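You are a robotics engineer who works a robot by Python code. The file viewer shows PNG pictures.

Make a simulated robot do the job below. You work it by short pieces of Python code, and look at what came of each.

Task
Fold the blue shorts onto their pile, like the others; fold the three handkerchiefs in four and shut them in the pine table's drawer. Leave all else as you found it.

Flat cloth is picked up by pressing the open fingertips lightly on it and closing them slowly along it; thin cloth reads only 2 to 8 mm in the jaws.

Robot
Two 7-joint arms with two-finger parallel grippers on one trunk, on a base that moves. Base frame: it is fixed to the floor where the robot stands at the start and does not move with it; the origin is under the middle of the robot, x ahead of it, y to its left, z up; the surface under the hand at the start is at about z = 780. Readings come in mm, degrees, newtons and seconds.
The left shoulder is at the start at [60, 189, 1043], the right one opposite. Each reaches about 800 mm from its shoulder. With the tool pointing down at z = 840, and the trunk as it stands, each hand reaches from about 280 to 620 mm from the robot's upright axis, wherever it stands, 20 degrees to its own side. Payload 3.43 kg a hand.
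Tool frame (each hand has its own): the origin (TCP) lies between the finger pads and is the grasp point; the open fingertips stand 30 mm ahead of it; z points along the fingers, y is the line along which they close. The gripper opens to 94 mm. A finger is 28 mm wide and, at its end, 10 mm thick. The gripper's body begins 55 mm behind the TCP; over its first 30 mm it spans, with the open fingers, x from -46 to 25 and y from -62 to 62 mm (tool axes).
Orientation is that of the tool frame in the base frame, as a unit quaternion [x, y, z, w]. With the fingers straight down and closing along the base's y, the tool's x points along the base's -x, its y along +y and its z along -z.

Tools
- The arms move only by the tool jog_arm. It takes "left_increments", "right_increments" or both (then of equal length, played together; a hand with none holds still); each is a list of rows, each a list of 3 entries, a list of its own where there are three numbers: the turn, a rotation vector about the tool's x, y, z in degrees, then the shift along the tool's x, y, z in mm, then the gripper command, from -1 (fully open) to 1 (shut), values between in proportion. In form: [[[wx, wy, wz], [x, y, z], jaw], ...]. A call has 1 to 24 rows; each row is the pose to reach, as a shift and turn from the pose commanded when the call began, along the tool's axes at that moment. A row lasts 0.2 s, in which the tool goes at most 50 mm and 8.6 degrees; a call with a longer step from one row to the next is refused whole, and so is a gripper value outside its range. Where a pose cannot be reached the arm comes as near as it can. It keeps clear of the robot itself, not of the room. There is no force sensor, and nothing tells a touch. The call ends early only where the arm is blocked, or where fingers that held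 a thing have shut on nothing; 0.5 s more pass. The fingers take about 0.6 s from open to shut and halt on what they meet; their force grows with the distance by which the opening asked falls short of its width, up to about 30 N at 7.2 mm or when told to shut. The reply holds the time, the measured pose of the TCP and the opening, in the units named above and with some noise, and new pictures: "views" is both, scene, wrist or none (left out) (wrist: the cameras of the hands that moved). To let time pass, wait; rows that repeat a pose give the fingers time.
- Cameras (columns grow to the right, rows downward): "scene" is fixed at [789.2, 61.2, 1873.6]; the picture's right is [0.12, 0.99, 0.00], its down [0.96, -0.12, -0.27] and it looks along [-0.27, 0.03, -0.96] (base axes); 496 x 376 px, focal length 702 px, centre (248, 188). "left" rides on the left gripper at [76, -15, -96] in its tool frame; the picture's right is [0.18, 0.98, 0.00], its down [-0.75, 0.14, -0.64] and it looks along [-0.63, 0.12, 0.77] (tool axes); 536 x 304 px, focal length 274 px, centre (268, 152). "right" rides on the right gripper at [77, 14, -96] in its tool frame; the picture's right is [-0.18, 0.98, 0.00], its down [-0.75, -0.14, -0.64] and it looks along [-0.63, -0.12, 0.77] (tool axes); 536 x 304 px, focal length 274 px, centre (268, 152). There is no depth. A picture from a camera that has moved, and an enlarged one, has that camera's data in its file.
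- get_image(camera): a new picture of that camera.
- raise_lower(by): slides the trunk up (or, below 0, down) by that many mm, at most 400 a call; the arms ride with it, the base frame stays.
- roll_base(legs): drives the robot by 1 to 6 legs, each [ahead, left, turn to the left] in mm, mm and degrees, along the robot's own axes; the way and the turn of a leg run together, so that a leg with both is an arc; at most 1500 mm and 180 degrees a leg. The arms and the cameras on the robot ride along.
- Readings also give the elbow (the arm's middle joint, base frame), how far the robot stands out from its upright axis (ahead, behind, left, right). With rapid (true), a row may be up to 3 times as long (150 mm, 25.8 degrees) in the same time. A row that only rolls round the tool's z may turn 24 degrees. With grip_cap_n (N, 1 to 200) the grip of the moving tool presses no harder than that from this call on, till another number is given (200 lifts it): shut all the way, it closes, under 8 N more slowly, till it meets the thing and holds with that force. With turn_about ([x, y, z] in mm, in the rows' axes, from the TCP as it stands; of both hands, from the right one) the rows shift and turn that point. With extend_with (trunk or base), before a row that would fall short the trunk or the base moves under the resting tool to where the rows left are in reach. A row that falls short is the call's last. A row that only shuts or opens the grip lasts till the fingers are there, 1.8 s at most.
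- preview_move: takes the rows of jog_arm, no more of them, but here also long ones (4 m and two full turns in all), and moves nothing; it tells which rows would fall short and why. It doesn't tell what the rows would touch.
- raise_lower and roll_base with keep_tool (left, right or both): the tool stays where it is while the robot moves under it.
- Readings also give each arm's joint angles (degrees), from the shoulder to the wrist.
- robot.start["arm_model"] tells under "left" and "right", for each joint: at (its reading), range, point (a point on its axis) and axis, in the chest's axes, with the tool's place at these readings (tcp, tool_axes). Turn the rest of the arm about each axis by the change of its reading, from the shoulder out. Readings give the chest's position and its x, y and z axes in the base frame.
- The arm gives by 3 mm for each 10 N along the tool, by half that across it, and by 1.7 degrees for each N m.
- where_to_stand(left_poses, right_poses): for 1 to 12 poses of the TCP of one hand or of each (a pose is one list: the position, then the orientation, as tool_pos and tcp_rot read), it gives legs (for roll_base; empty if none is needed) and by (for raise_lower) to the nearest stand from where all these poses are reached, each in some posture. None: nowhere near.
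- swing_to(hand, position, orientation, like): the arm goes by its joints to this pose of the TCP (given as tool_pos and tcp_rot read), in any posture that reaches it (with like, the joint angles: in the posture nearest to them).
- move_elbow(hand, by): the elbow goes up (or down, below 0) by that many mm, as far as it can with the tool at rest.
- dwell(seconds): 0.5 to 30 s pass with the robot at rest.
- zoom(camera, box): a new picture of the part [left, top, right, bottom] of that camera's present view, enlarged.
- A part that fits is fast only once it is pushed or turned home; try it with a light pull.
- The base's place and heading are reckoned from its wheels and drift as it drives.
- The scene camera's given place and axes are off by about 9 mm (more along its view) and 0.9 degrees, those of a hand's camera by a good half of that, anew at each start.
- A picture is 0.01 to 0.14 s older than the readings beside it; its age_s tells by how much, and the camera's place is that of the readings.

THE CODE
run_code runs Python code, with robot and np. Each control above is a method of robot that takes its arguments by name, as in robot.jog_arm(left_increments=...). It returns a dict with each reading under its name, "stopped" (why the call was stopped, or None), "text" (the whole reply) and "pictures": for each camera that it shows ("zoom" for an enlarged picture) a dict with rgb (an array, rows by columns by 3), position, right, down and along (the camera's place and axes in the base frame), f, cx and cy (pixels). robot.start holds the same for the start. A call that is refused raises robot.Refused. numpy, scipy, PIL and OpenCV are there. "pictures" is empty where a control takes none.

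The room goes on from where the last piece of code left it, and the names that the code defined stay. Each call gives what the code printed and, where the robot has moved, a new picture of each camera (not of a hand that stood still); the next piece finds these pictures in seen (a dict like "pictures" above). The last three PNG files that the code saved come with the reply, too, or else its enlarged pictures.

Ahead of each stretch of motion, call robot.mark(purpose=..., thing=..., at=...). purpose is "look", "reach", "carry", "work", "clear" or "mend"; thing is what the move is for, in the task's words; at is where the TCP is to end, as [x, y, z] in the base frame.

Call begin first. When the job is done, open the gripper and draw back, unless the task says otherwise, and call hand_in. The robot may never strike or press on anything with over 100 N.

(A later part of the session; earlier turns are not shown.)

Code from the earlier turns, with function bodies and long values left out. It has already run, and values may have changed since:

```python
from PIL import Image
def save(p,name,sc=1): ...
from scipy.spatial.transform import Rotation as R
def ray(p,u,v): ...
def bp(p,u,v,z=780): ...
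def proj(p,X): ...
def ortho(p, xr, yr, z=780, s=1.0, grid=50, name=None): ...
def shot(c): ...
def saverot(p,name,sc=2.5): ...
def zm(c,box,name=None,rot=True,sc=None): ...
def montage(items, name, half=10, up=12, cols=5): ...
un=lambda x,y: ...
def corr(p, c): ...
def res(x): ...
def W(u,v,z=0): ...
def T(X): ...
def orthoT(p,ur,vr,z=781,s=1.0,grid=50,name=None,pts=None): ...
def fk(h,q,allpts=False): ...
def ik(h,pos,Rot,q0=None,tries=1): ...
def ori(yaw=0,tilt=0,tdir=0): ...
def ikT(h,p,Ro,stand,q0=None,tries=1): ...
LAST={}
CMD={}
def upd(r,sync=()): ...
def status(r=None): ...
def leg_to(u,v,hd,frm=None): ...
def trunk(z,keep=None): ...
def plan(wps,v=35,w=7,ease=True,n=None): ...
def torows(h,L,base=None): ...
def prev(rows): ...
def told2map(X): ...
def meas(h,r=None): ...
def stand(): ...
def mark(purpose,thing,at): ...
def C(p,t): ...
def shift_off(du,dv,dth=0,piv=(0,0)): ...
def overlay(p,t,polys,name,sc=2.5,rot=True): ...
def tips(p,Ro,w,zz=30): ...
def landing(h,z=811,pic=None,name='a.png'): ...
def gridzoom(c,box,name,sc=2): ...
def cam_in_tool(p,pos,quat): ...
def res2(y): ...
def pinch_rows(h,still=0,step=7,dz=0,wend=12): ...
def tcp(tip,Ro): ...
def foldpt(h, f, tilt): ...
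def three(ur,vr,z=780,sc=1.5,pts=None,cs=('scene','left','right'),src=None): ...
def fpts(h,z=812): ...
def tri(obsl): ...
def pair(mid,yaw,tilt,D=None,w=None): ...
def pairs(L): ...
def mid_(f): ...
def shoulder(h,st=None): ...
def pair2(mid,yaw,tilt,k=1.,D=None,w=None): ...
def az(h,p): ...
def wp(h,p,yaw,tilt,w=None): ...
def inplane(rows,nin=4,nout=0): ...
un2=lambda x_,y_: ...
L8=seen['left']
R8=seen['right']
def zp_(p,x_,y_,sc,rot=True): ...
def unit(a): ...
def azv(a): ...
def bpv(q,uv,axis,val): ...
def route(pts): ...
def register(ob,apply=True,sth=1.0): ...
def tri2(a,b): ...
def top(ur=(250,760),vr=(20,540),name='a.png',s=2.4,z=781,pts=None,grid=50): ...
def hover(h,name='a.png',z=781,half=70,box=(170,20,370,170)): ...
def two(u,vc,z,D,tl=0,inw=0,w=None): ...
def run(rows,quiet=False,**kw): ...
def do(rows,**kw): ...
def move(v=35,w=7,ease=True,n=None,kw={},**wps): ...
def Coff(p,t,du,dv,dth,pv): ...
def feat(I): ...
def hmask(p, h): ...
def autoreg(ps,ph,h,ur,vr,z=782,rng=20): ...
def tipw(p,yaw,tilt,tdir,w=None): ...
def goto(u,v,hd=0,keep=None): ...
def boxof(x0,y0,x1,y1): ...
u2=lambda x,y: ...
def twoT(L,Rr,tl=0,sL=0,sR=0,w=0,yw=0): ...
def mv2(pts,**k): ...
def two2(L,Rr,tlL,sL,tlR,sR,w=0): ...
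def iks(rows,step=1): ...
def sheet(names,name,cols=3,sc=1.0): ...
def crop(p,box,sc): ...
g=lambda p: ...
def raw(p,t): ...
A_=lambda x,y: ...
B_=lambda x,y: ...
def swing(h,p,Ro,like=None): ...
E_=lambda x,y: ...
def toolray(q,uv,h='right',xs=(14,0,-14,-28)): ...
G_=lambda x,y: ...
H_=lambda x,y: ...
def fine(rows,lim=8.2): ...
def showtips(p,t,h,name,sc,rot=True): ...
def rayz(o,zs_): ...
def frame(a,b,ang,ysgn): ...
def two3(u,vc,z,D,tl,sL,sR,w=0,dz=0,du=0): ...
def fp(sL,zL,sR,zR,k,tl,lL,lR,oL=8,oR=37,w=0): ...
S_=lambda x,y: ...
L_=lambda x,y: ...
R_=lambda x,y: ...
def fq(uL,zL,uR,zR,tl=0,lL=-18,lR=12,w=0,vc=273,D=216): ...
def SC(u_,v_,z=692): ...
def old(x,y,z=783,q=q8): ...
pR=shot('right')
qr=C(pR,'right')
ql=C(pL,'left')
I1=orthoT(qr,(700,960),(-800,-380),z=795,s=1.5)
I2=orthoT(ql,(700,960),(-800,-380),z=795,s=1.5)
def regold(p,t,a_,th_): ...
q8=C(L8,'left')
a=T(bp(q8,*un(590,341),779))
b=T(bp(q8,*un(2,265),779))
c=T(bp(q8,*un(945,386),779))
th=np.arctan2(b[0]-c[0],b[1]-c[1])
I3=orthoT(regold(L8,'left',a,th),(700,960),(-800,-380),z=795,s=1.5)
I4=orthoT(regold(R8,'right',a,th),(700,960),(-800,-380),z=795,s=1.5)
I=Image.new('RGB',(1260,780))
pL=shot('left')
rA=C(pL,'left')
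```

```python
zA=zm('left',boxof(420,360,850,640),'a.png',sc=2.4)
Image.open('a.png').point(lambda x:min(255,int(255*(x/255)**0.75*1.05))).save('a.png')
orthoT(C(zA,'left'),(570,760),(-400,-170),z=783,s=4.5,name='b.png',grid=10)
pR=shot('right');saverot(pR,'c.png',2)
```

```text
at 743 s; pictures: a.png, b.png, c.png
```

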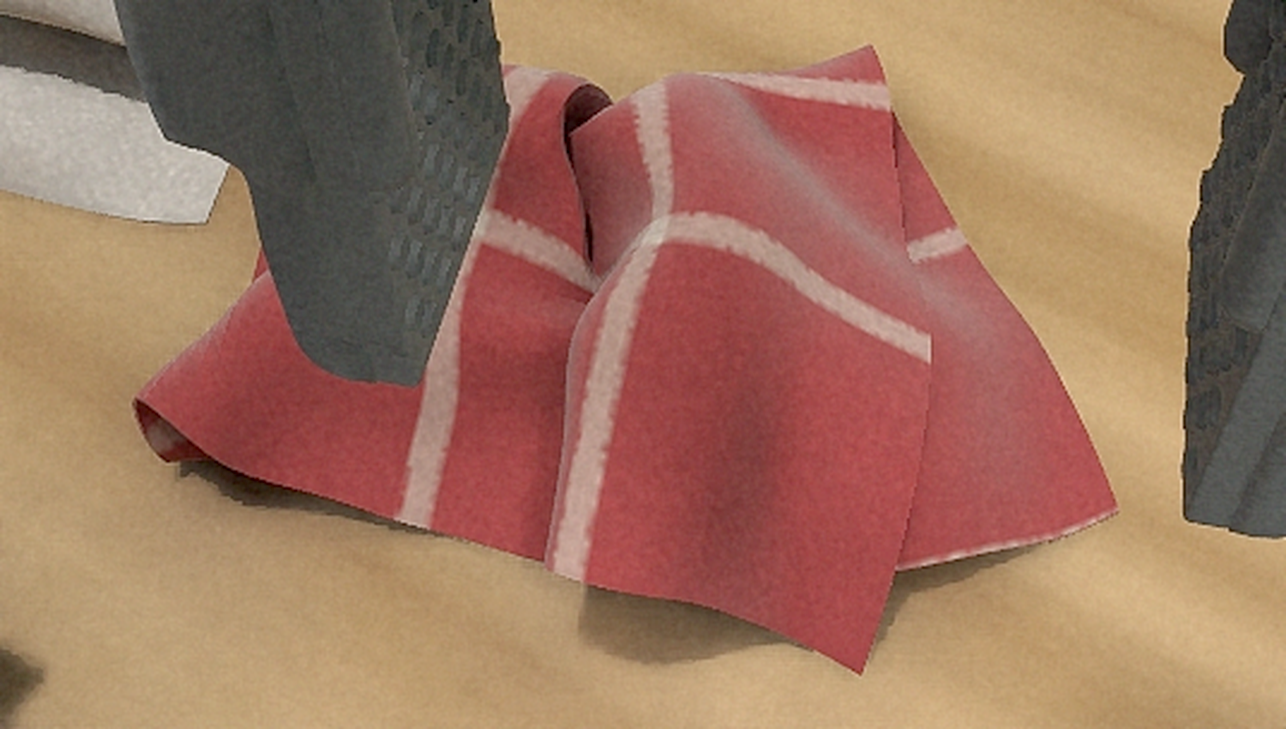

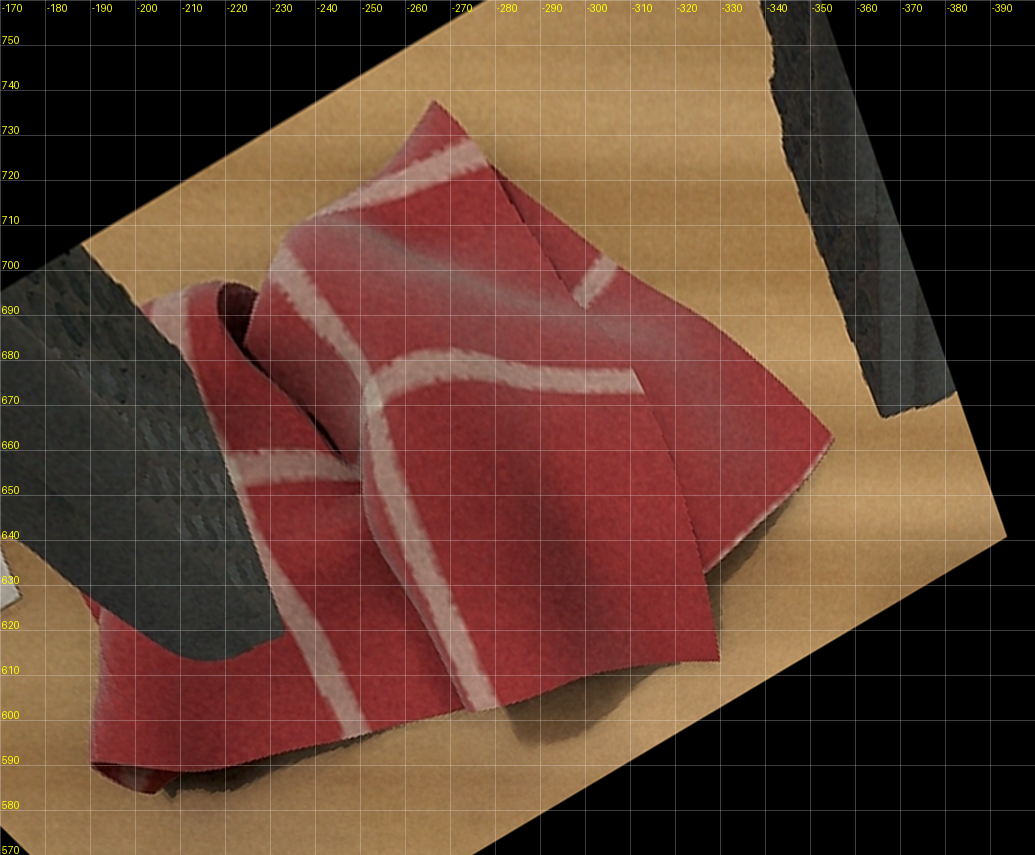

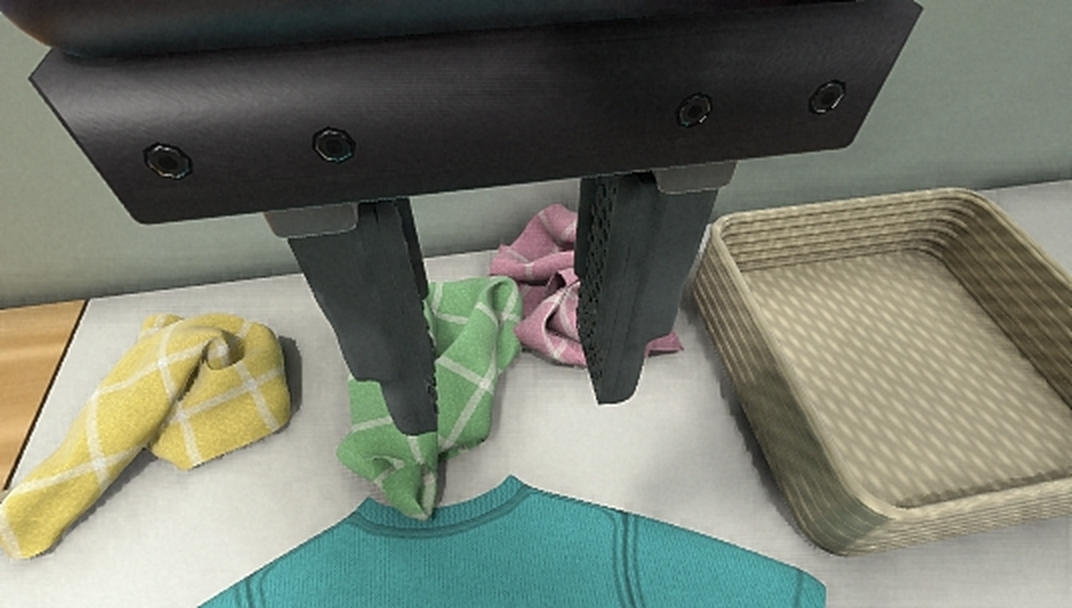

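```python
print([np.round(T(bp(rA,*un(x,y),z))).tolist() for x,y,z in[(372,580,815),(318,578,835),(75,382,835),(250,757,815),(320,715,785),(300,757,785)]])
q8r=regold(L8,'left',a,th)
orthoT(rA,(440,760),(-420,-60),z=815,s=2.6,name='a.png',grid=50)
st=stand()
for azd in(15,30,45):
  for tilt in(45,55):
    o=ori(azd+90,tilt,azd);q,e=ikT('left',tcp((625,-295,797),o),o,st,q0=[45,30,60,90,0,-40,60]);print(azd,tilt,np.round(q),round(e))
```

```text
[[544.0, -208.0, 815.0], [531.0, -202.0, 835.0], [540.0, -31.0, 835.0], [478.0, -220.0, 815.0], [499.0, -214.0, 785.0], [485.0, -219.0, 785.0]]
15 45 [ 69.  66.  61.  74. -42. -59.  71.] 0
15 55 [ 76.  74.  60.  68. -51. -68.  69.] 0
30 45 [ 58.  64.  68.  72. -21. -67.  78.] 0
30 55 [ 63.  73.  68.  66. -27. -78.  76.] 0
45 45 [ 43.  63.  72.  70.   2. -69.  91.] 0
45 55 [ 42.  72.  72.  63.   3. -82.  92.] 0
at 743 s; pictures: a.png
```

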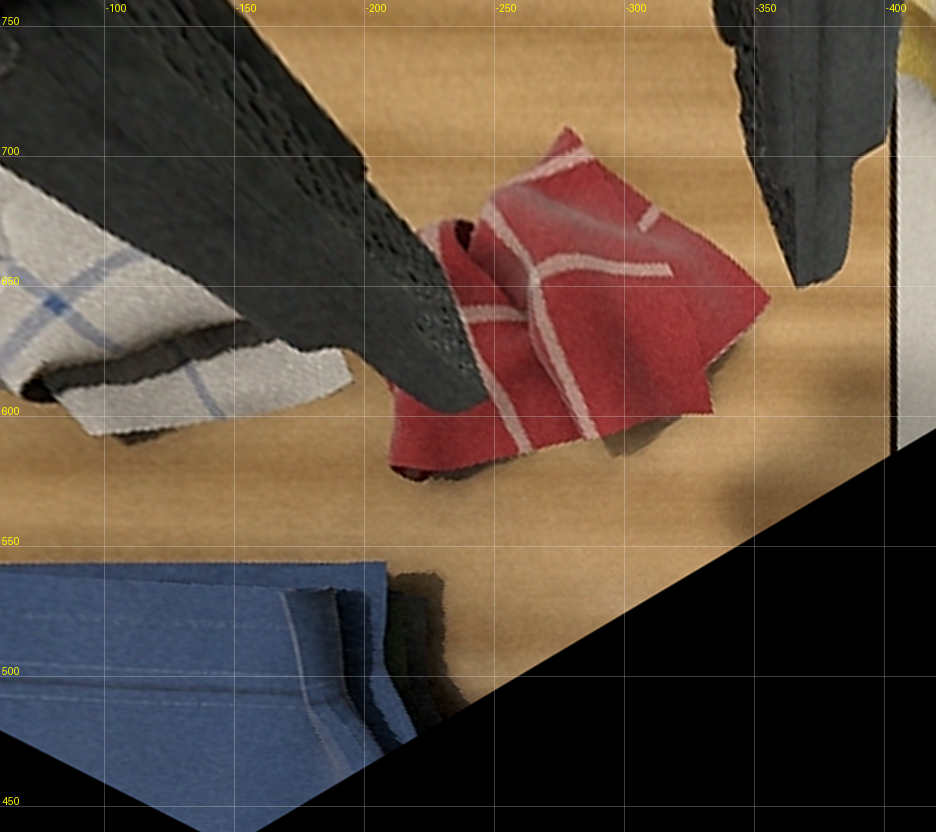

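```python
oK=ori(110,50,20)
wl=[tipw((578,-325,905),55,20,45,45),tipw((578,-316,850),90,40,33,36),tipw((583,-309,812),110,50,20,32)]
rows=plan({'left':wl},[20,18,14],7.5);iks(rows,2)
mark('reach','red handkerchief',tcp((622,-298,797),oK));do(rows)
pL=shot('left');saverot(pL,'a.png',2.5)
```

```text
left [ 46.  10.  67.  99.   8.   3. -30.] 0.0
left [ 47. -10.  95.  83.  32.   3. -43.] 0.0
left [ 47.   4.  85.  92.  -5. -17.   6.] 0.0
left [ 49.   7.  91.  89.  -6. -29.  17.] 0.0
left [ 56.  14.  94.  83. -15. -40.  30.] 0.0
left [ 62.  25.  95.  77. -21. -52.  39.] 0.0
left [ 69.  37.  93.  70. -29. -59.  49.] 0.0
left [ 79.  50.  88.  63. -44. -60.  62.] 0.0
left [ 83.  57.  84.  60. -51. -61.  69.] 0.0
17 rows: left hand would fall short: row 5, 6, 7, 8, 12, 13, 14, 15, 16, 17 (row 5: joint 3, 5 at its end (1 is at the shoulder); short by 4.0 mm and 3.0 degrees; another posture of the arm reaches the last pose; with extend_with the robot looks for a place from which the rows are in reach)
Traceback (most recent call last):
  File "code290", line 4, in <module>
    mark('reach','red handkerchief',tcp((622,-298,797),oK));do(rows)
                                                            ~~^^^^^^
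  File "code87", line 18, in do
    if 'every row' not in r['text']: raise Exception('not in reach')
                                     ^^^^^^^^^^^^^^^^^^^^^^^^^^^^^^^
Exception: not in reach
at 743 s; pictures: scene
```

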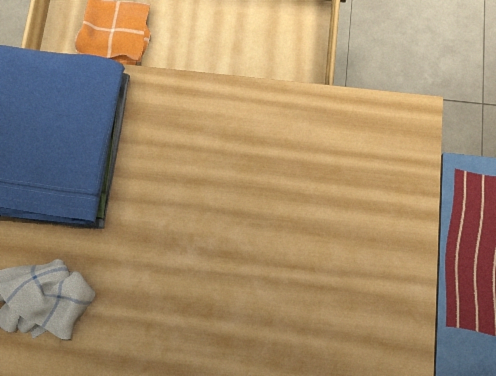

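```python
def sim(rows,st,q0=None):
    out={}
    for h in rows:
        q=q0[h] if q0 else LAST[h+'_joint angles'];L=[]
        for a in rows[h]:
            q,e=ikT(h,a[0],a[1],st,q0=q);L.append(np.r_[np.round(q),round(e)])
        out[h]=np.array(L).astype(int)
    return out
for bu in(333,250,180):
    st=(bu,-701,-0.5,1286)
    for azd in(20,28):
        o=ori(azd+90,50,azd)
        print(bu,azd,[ (np.round(x[0]).tolist(),round(x[1])) for x in [ikT('left',tcp(p_,o),o,st,q0=[60,70,60,70,-30,-60,70]) for p_ in[(583,-309,812),(625,-295,797)]]])
```

```text
333 20 [([83.0, 67.0, 65.0, 76.0, -48.0, -66.0, 63.0], 0), ([70.0, 70.0, 62.0, 72.0, -39.0, -67.0, 71.0], 0)]
333 28 [([77.0, 67.0, 68.0, 76.0, -37.0, -73.0, 66.0], 0), ([63.0, 70.0, 65.0, 72.0, -27.0, -72.0, 75.0], 0)]
250 20 [([55.0, 66.0, 63.0, 74.0, -28.0, -69.0, 76.0], 0), ([48.0, 70.0, 58.0, 68.0, -23.0, -64.0, 82.0], 0)]
250 28 [([48.0, 65.0, 65.0, 74.0, -15.0, -73.0, 82.0], 0), ([42.0, 69.0, 60.0, 68.0, -11.0, -67.0, 86.0], 0)]
180 20 [([40.0, 66.0, 58.0, 70.0, -17.0, -64.0, 85.0], 0), ([37.0, 71.0, 52.0, 63.0, -15.0, -57.0, 88.0], 0)]
180 28 [([34.0, 66.0, 59.0, 70.0, -5.0, -65.0, 88.0], 0), ([31.0, 71.0, 53.0, 63.0, -3.0, -57.0, 90.0], 0)]
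at 743 s; pictures: none, as the robot has not moved
```

```python
goto(212,-703,-0.5)
oK=ori(112,50,22)
wl=[tipw((520,-325,905),55,22,32,45),tipw((562,-318,850),90,40,27,36),tipw((583,-310,812),112,50,22,32)]
rows=plan({'left':wl},[22,18,14],6.5)
rows=fine(inplane(rows,nin=2,nout=8));iks(rows,2)
do(rows)
pL=shot('left');saverot(pL,'a.png',2.5)
```

```text
t 744.2 stand [ 211.3 -699.8   -1.  1286.1]
left [ 453.4 -335.5  979. ] err [0. 0. 0.] rot err 0.0 w 58.8 q [ 45.6  12.7  60.8 102.4   0.9   4.  -25.9]
right [ 568.4 -731.7 1028.9] err [0. 0. 0.] rot err 0.0 w 41.1 q [-28.8  22.1  39.   99.7   0.   19.   28.2]
left [ 45.  12.  64. 100.   6.   3. -28.] 0.0
left [42. 11. 70. 96. -0. -5. -8.] 0.0
left [ 40.  13.  74.  93.  -0. -15.   6.] 0.0
left [ 39.  16.  78.  89.  -0. -25.  18.] 0.0
left [ 37.  21.  81.  84.  -0. -33.  31.] 0.0
left [ 37.  28.  84.  77.  -2. -41.  45.] 0.0
left [ 38.  36.  85.  69.  -4. -50.  58.] 0.0
left [ 40.  45.  84.  62. -10. -55.  71.] 0.0
left [ 43.  54.  82.  55. -16. -60.  83.] 0.0
left [ 45.  56.  81.  54. -19. -61.  85.] 0.0
18 rows: every row is in reach
t 748.4 stand [ 211.1 -699.8   -1.  1282.9]
left [ 558.3 -319.   832.9] err [-3.4 -0.3  1.6] rot err 0.4 w 32.9 q [ 44.6  54.7  81.   56.  -19.1 -61.2  85.4]
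right [ 564.7 -731.8 1030.3] err [-3.7 -0.1  1.4] rot err 0.2 w 41.1 q [-28.8  22.4  37.3 101.    0.1  19.   28.1]
at 748 s; pictures: scene, right, left, a.png
```

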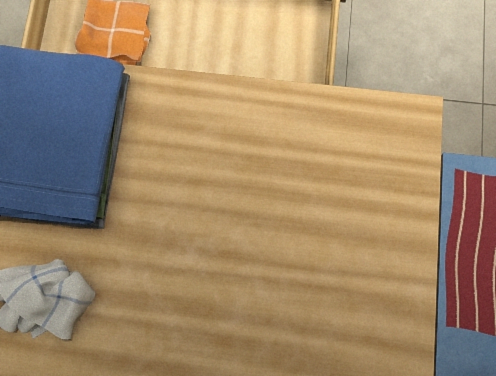

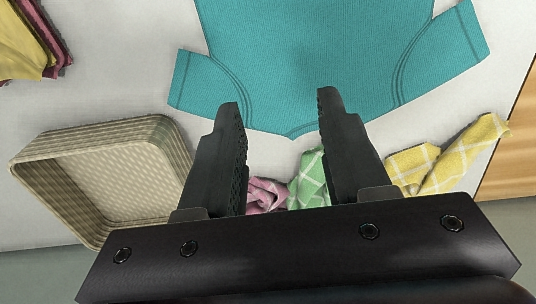

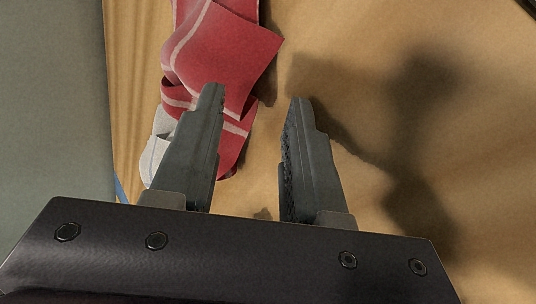

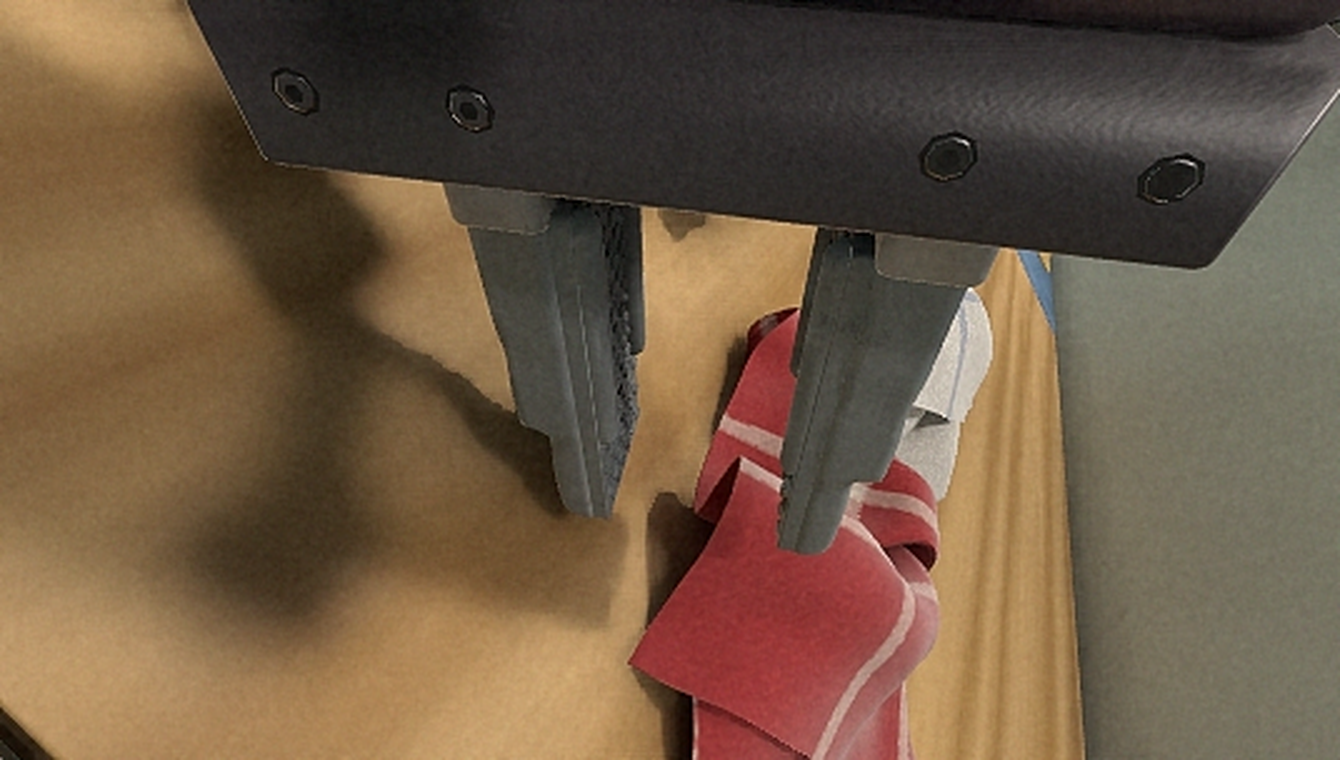

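```python
upd({},('left','right'))
zB=zm('left',boxof(590,400,900,760),'a.png',sc=2.4)
Image.open('a.png').point(lambda x:min(255,int(255*(x/255)**0.7*1.05))).save('a.png')
qa=C(zA,'left');qB=C(pL,'left');p,Ro=meas('left')
A_=lambda x,y:(qa,zp_(zA,x,y,2.4));B_=lambda x,y:(qB,un(x,y))
for nm,a_,b_ in[('K1',(861,675),(629,662)),('line hem',(570,577),(739,464)),('side line',(931,348),(820,757)),('cross',(657,232),(905,600)),('line2 hem',(414,524),(723,423))]:
    X,r=tri([A_(*a_),B_(*b_)]);print(nm,X,r,'tool',Ro.T@(X-p))
```

```text
K1 [ 612.7 -328.3  778.5] [array([ 4.6, -3.3]), array([-1.7, -3.7])] tool [28.8 11.9 70.9]
line hem [ 592.7 -284.9  804.8] [array([ 4.6, -4.4]), array([-2. , -3.1])] tool [-18.8  -7.1  52.2]
side line [ 663.9 -313.3  798.8] [array([ 5.7, -2.6]), array([-1.9, -4.5])] tool [ 34.3 -37.6  98.7]
cross [ 652.9 -267.2  817.4] [array([-2.8,  1.5]), array([0.9, 1.8])] tool [-12.5 -56.6  92.2]
line2 hem [ 594.7 -249.2  782.7] [array([ 3.7, -3.8]), array([-1.5, -2.3])] tool [-51.3  -0.1  78. ]
at 748 s; pictures: a.png
```

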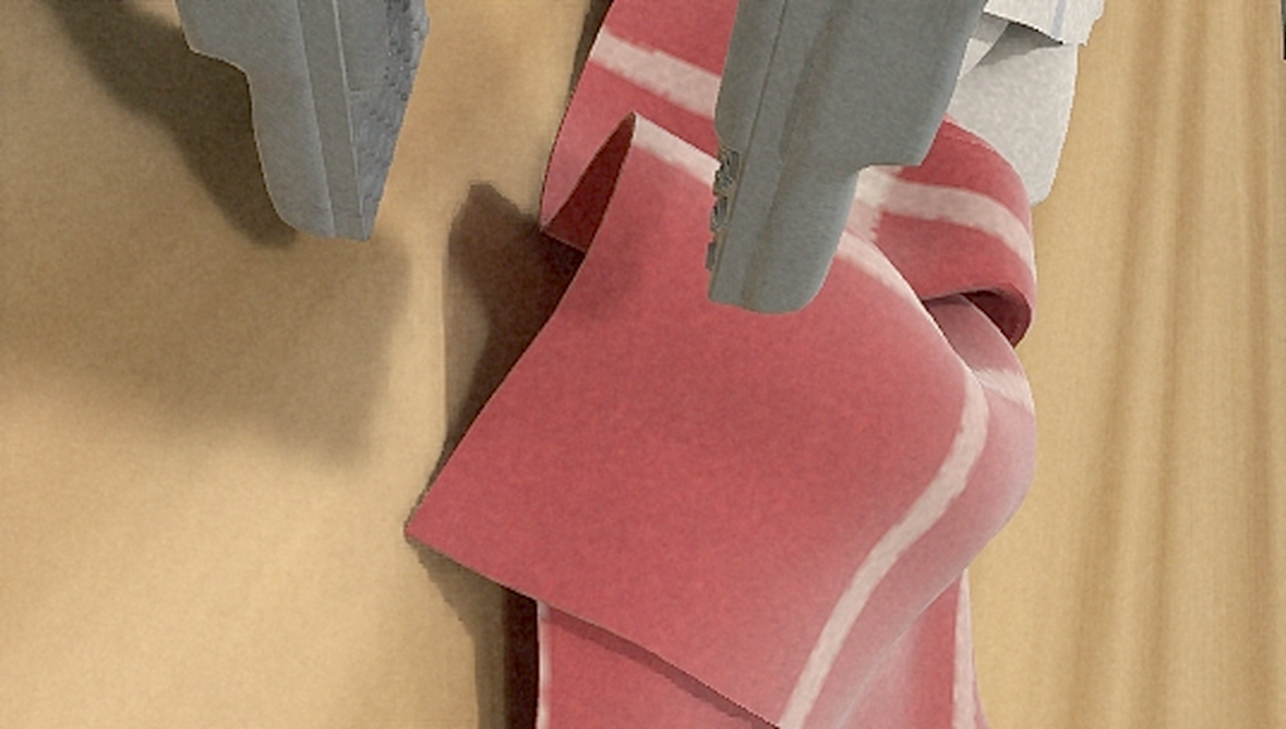

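```python
K1=T(bp(qB,*un(629,662),780));LH=T(bp(qB,*un(739,464),805.5));print(K1,LH)
h_=(LH-K1)[:2];h_/=np.linalg.norm(h_);n_=np.array([h_[1],-h_[0]]);azd=np.degrees(np.arctan2(n_[1],n_[0]));print(azd)
oK=ori(azd+90,64,azd)
g=K1[:2]+30*h_+28*n_
wl=[(tcp((*(g-44*n_),807),oK),oK,36),(tcp((*g,806),oK),oK,36)]
rows=plan({'left':wl},[10,9],4);iks(rows,4)
mark('reach','red handkerchief',wl[-1][0]);do(rows)
zB=zm('left',boxof(480,300,950,700),'a.png',sc=2.4)
Image.open('a.png').point(lambda x:min(255,int(255*(x/255)**0.7*1.05))).save('a.png')
```

```text
[ 609.3 -328.9  780. ] [ 589.7 -286.   805.5]
24.60689927246104
left [ 46.  57.  81.  54. -20. -64.  85.] 0.0
left [ 46.  71.  80.  43. -19. -77.  85.] 0.0
left [ 42.  72.  76.  41. -16. -72.  87.] 0.0
left [ 42.  72.  75.  41. -15. -72.  88.] 0.0
10 rows: every row is in reach
t 750.6 stand [ 211.1 -699.8   -1.  1282.9]
left [ 598.1 -301.3  818.8] err [ 0.3 -0.1 -0.4] rot err 0.3 w 35.9 q [ 41.   71.6  74.8  41.2 -14.6 -71.7  87.5]
right [ 564.8 -731.9 1030.2] err [ 0.1 -0.2 -0.1] rot err 0.0 w 41.1 q [-28.8  22.4  37.3 101.1   0.   19.   28.2]
at 751 s; pictures: scene, left, a.png
```

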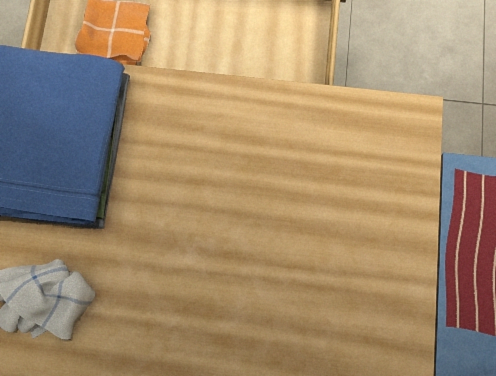

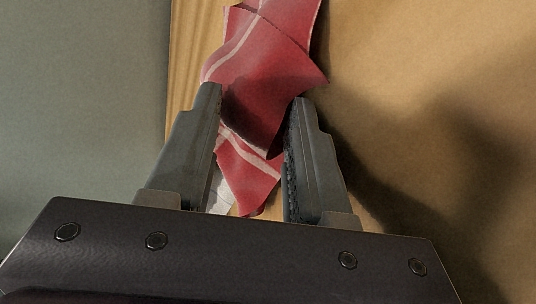

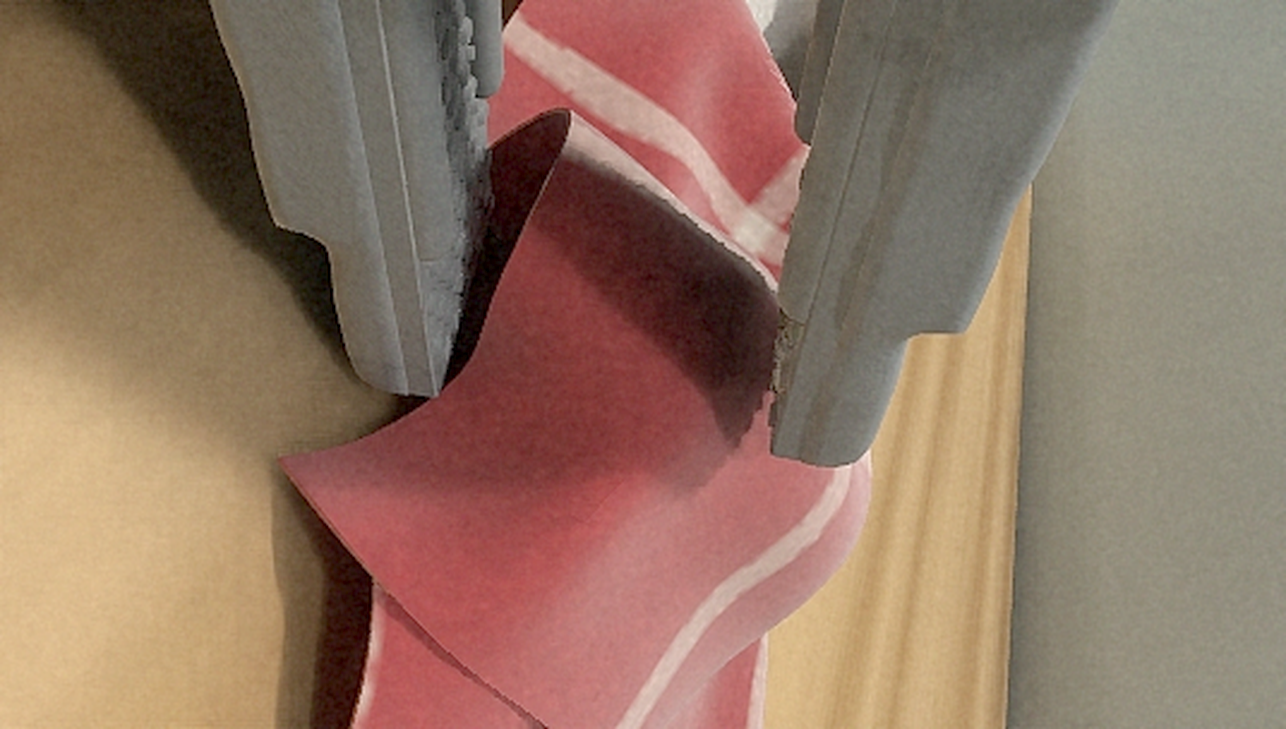

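```python
qc=C(zB,'left')
for nm,uv in[('K1',(280,460)),('line hem',(570,115))]:
    print(nm,[np.round(T(bp(qc,*zp_(zB,*uv,2.4),z))).tolist() for z in(780,800,806)])
mark('mend','red handkerchief',tcp((*(g+9*h_+10*n_),804.5),oK))
g2=g+9*h_
move(v=7,left=[(tcp((*(g-12*n_+3*h_),805),oK),oK,36),(tcp((*(g2-10*n_),804.3),oK),oK,36),(tcp((*(g2+10*n_),804.3),oK),oK,36)])
zB=zm('left',boxof(480,300,950,700),'a.png',sc=2.4)
Image.open('a.png').point(lambda x:min(255,int(255*(x/255)**0.7*1.05))).save('a.png')
```

```text
K1 [[614.0, -323.0, 780.0], [601.0, -343.0, 800.0], [597.0, -349.0, 806.0]]
line hem [[613.0, -234.0, 780.0], [600.0, -275.0, 800.0], [596.0, -287.0, 806.0]]
8 rows: every row is in reach
t 752.5 stand [ 211.  -699.7   -1.  1282.9]
left [ 603.9 -288.9  817.7] err [ 0.8 -0.1  0.2] rot err 0.3 w 35.9 q [ 42.5  72.5  72.9  40.5 -16.2 -69.8  87.8]
right [ 565.  -731.8 1030.2] err [ 0.3 -0.1 -0.1] rot err 0.0 w 41.1 q [-28.8  22.5  37.3 101.    0.   19.1  28.2]
at 753 s; pictures: scene, left, a.png
```

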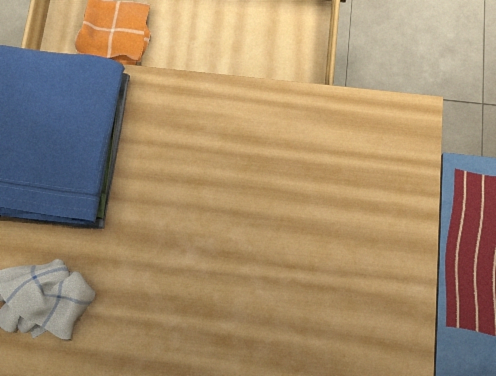

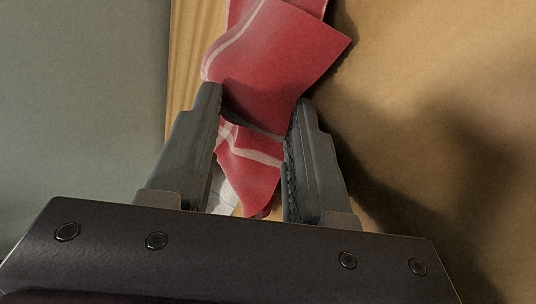

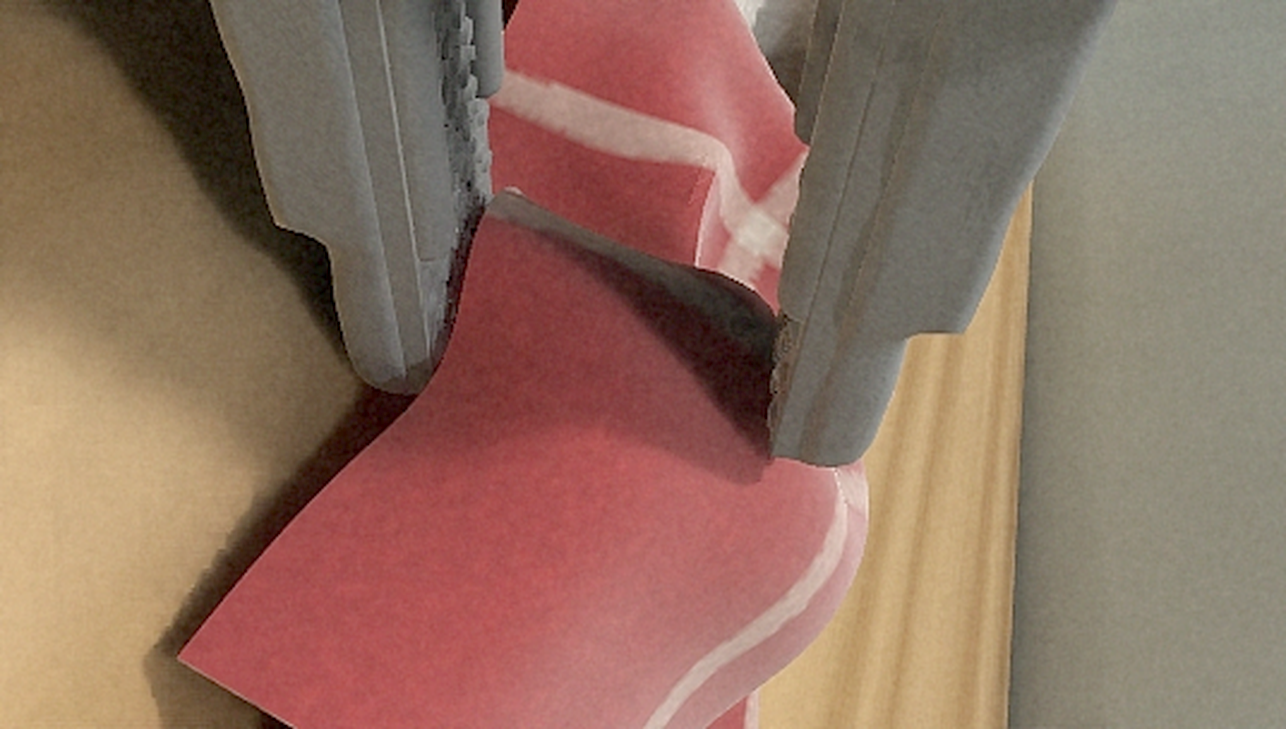

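```python
import time, linecache
status()
pL=shot('left');saverot(pL,'a.png')
showtips(pL,'left',['left'],'a.png',2.5)
zB=zm('left',boxof(480,300,950,700),'b.png',sc=2.4)
Image.open('b.png').point(lambda x:min(255,int(255*(x/255)**0.7*1.05))).save('b.png')
pS=shot('scene');Image.fromarray(np.asarray(pS['rgb']).astype('uint8')).resize((1240,940),Image.LANCZOS).save('c.png')
```

```text
t 752.5 stand [ 211.  -699.7   -1.  1282.9]
left [ 603.9 -288.9  817.7] err [ 0.8 -0.1  0.2] rot err 0.3 w 35.9 q [ 42.5  72.5  72.9  40.5 -16.2 -69.8  87.8]
right [ 565.  -731.8 1030.2] err [ 0.3 -0.1 -0.1] rot err 0.0 w 41.1 q [-28.8  22.5  37.3 101.    0.   19.1  28.2]
at 753 s; pictures: a.png, b.png, c.png
```

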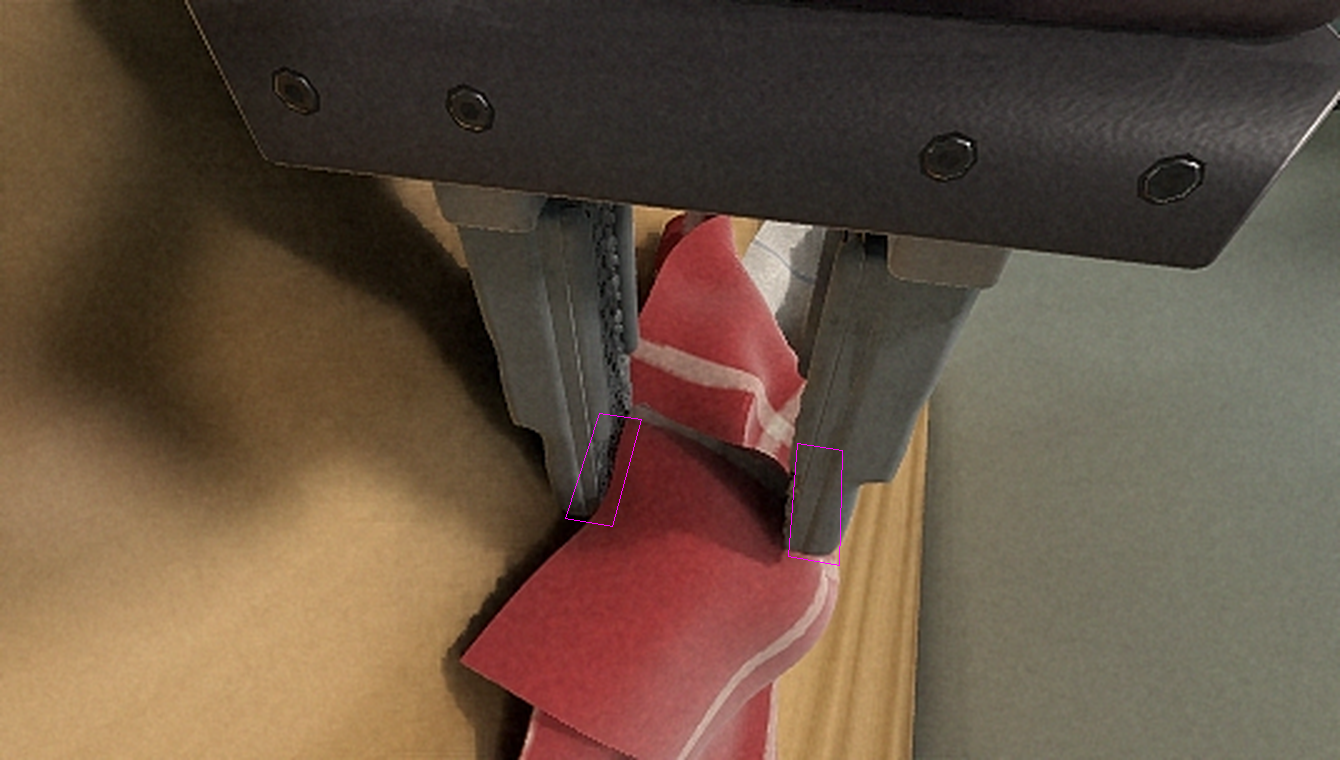

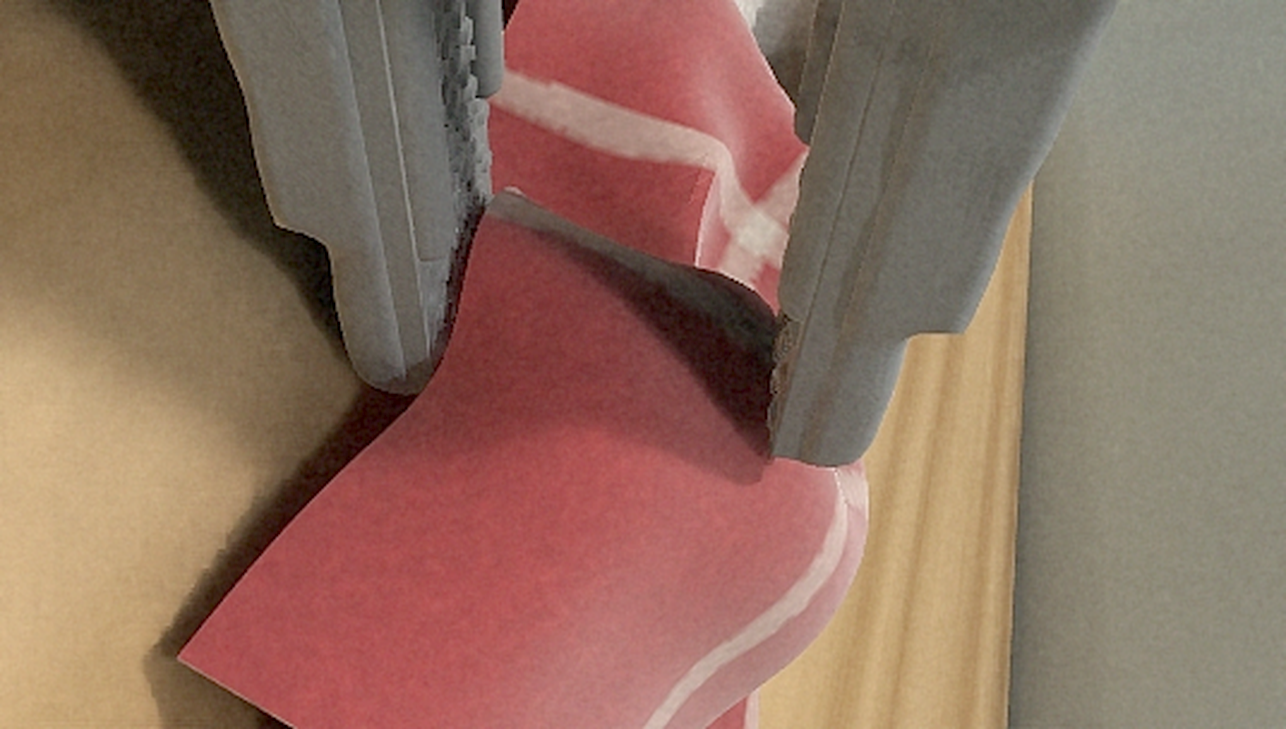

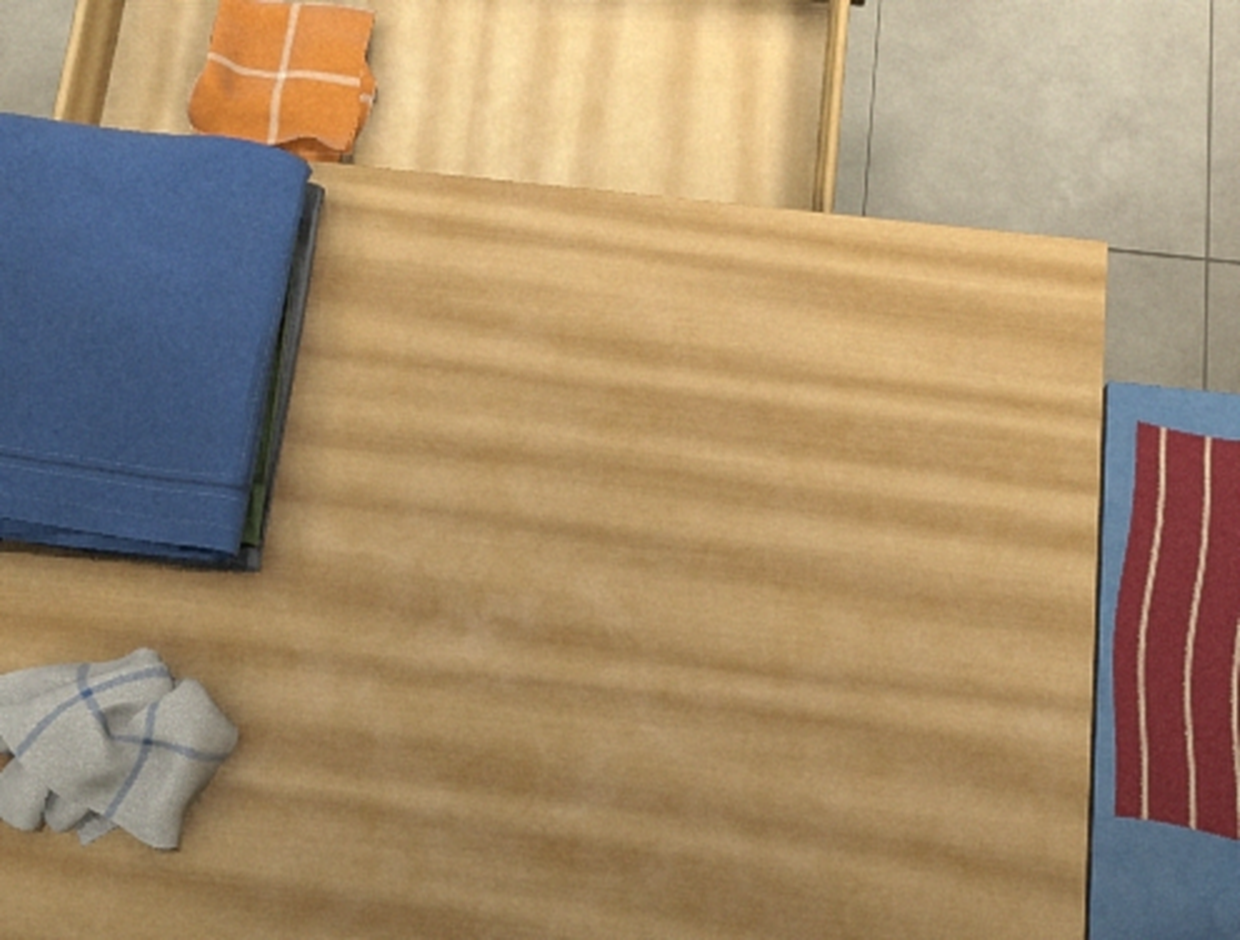

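```python
qc=C(zB,'left');p,Ro=meas('left');print(Ro)
def tooly(q,uv,y,h='left'):
    p,Ro=meas(h);o,d=ray(q,*uv);o=Ro.T@(T(o)-p);d=Ro.T@T(d);return o+d*(y-o[1])/d[1]
for uv in[(412,403),(435,372),(455,325),(470,250),(488,205),(512,188),(492,190),(445,290),(430,385)]:
    print(uv,[np.round(tooly(qc,zp_(zB,*uv,2.4),y),1) for y in(16,18)])
for uv in[(600,230),(700,270),(775,315),(760,485),(866,500),(178,657)]:
    print(uv,np.round(toolray(qc,zp_(zB,*uv,2.4),'left',(30,14,0,-14,-20,-28)),0).tolist())
z2=zm('left',boxof(540,380,700,560),'a.png',sc=2.6)
Image.open('a.png').point(lambda x:min(255,int(255*(x/255)**0.55*1.05))).save('a.png')
```

```text
[[ 0.4 -0.4  0.8]
 [-0.9 -0.2  0.4]
 [-0.  -0.9 -0.4]]
(412, 403) [array([30.2, 16. , -1.1]), array([25.6, 18. ,  7.6])]
(435, 372) [array([23.9, 16. ,  4.2]), array([18.7, 18. , 13.4])]
(455, 325) [array([17., 16.,  7.]), array([11.1, 18. , 16.4])]
(470, 250) [array([10.1, 16. ,  4. ]), array([ 3.6, 18. , 13.1])]
(488, 205) [array([ 2.5, 16. ,  6.2]), array([-4.6, 18. , 15.6])]
(512, 188) [array([-8.1, 16. , 16.3]), array([-16.3,  18. ,  26.6])]
(492, 190) [array([ 0.6, 16. ,  6.1]), array([-6.7, 18. , 15.4])]
(445, 290) [array([18.7, 16. , -1.4]), array([13. , 18. ,  7.2])]
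(430, 385) [array([25.6, 16. ,  3.8]), array([20.6, 18. , 12.9])]
(600, 230) [[30.0, 1.0, -29.0], [14.0, 3.0, -8.0], [0.0, 5.0, 11.0], [-14.0, 6.0, 29.0], [-20.0, 7.0, 37.0], [-28.0, 8.0, 48.0]]
(700, 270) [[30.0, -6.0, -26.0], [14.0, -6.0, -4.0], [0.0, -7.0, 15.0], [-14.0, -7.0, 35.0], [-20.0, -7.0, 43.0], [-28.0, -7.0, 54.0]]
(775, 315) [[30.0, -12.0, -22.0], [14.0, -14.0, 1.0], [0.0, -16.0, 22.0], [-14.0, -17.0, 42.0], [-20.0, -18.0, 51.0], [-28.0, -19.0, 62.0]]
(760, 485) [[30.0, -14.0, 3.0], [14.0, -17.0, 35.0], [0.0, -19.0, 62.0], [-14.0, -21.0, 89.0], [-20.0, -22.0, 101.0], [-28.0, -23.0, 117.0]]
(866, 500) [[30.0, -23.0, 3.0], [14.0, -28.0, 34.0], [0.0, -33.0, 61.0], [-14.0, -38.0, 88.0], [-20.0, -40.0, 100.0], [-28.0, -42.0, 116.0]]
(178, 657) [[30.0, 57.0, 84.0], [14.0, 77.0, 141.0], [0.0, 95.0, 191.0], [-14.0, 113.0, 241.0], [-20.0, 120.0, 263.0], [-28.0, 130.0, 291.0]]
at 753 s; pictures: a.png
```

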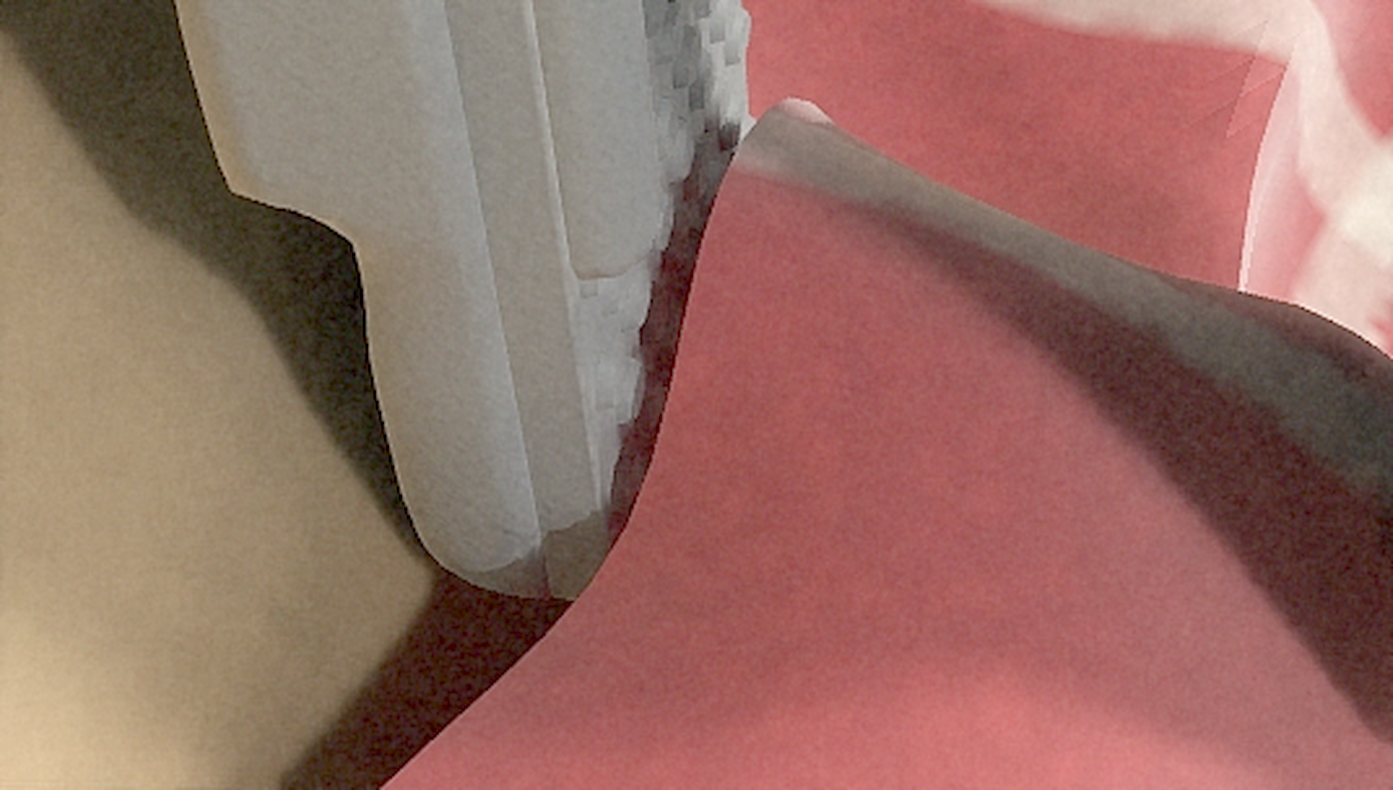

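```python
for zz in(780.5,783,786):
    K1=T(bp(qc,*zp_(zB,178,657,2.4),zz));k=Ro.T@(K1-p);print('K1',K1,k)
    for y in(16,17,18,19,20,21):
        X=tooly(qc,zp_(zB,492,198,2.4),y);print('  ',y,X,np.linalg.norm(X-k).round(1),(p+Ro@X)[2].round(1))
```

```text
K1 [ 624.  -333.5  780.5] [49.1 33.4 15.8]
   16 [ 0.8 16.   7.2] 52.1 800.2
   17 [-2.9 17.  11.9] 54.6 797.2
   18 [-6.5 18.  16.6] 57.7 794.3
   19 [-10.2  19.   21.3] 61.2 791.3
   20 [-13.8  20.   26.1] 65.1 788.4
   21 [-17.5  21.   30.8] 69.3 785.5
K1 [ 622.1 -335.4  783. ] [50.  32.2 12.5]
   16 [ 0.8 16.   7.2] 52.1 800.2
   17 [-2.9 17.  11.9] 55.0 797.2
   18 [-6.5 18.  16.6] 58.4 794.3
   19 [-10.2  19.   21.3] 62.3 791.3
   20 [-13.8  20.   26.1] 66.4 788.4
   21 [-17.5  21.   30.8] 70.8 785.5
K1 [ 619.9 -337.7  786. ] [51.2 30.8  8.5]
   16 [ 0.8 16.   7.2] 52.5 800.2
   17 [-2.9 17.  11.9] 55.9 797.2
   18 [-6.5 18.  16.6] 59.6 794.3
   19 [-10.2  19.   21.3] 63.7 791.3
   20 [-13.8  20.   26.1] 68.1 788.4
   21 [-17.5  21.   30.8] 72.8 785.5
at 753 s; pictures: none, as the robot has not moved
```

```python
p0,R0=CMD['left'];n3=np.array([*n_,0.]);Zu=np.array([0,0,1.])
rows={'left':[(p0+n3*a+Zu*b,R0,w) for a,b,w in[(2,3,32),(3,7,26),(2,11,19),(0,15,12),(-1,18,0),(-1,18,0)]]}
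mark('reach','red handkerchief',rows['left'][-1][0]);do(rows)
pL=shot('left');saverot(pL,'a.png')
zB=zm('left',boxof(480,300,950,700),'b.png',sc=2.4)
```

```text
6 rows: every row is in reach
t 754.1 stand [ 211.1 -699.8   -1.  1282.9]
left [ 602.5 -289.5  835.3] err [ 0.3 -0.3 -0.2] rot err 0.2 w 2.2 q [ 42.7  67.   75.5  44.1 -16.4 -70.5  87.8]
right [ 564.8 -731.9 1030.2] err [ 0.1 -0.2 -0.1] rot err 0.0 w 41.1 q [-28.8  22.4  37.3 101.    0.   19.   28.1]
at 754 s; pictures: scene, left, a.png, b.png
```

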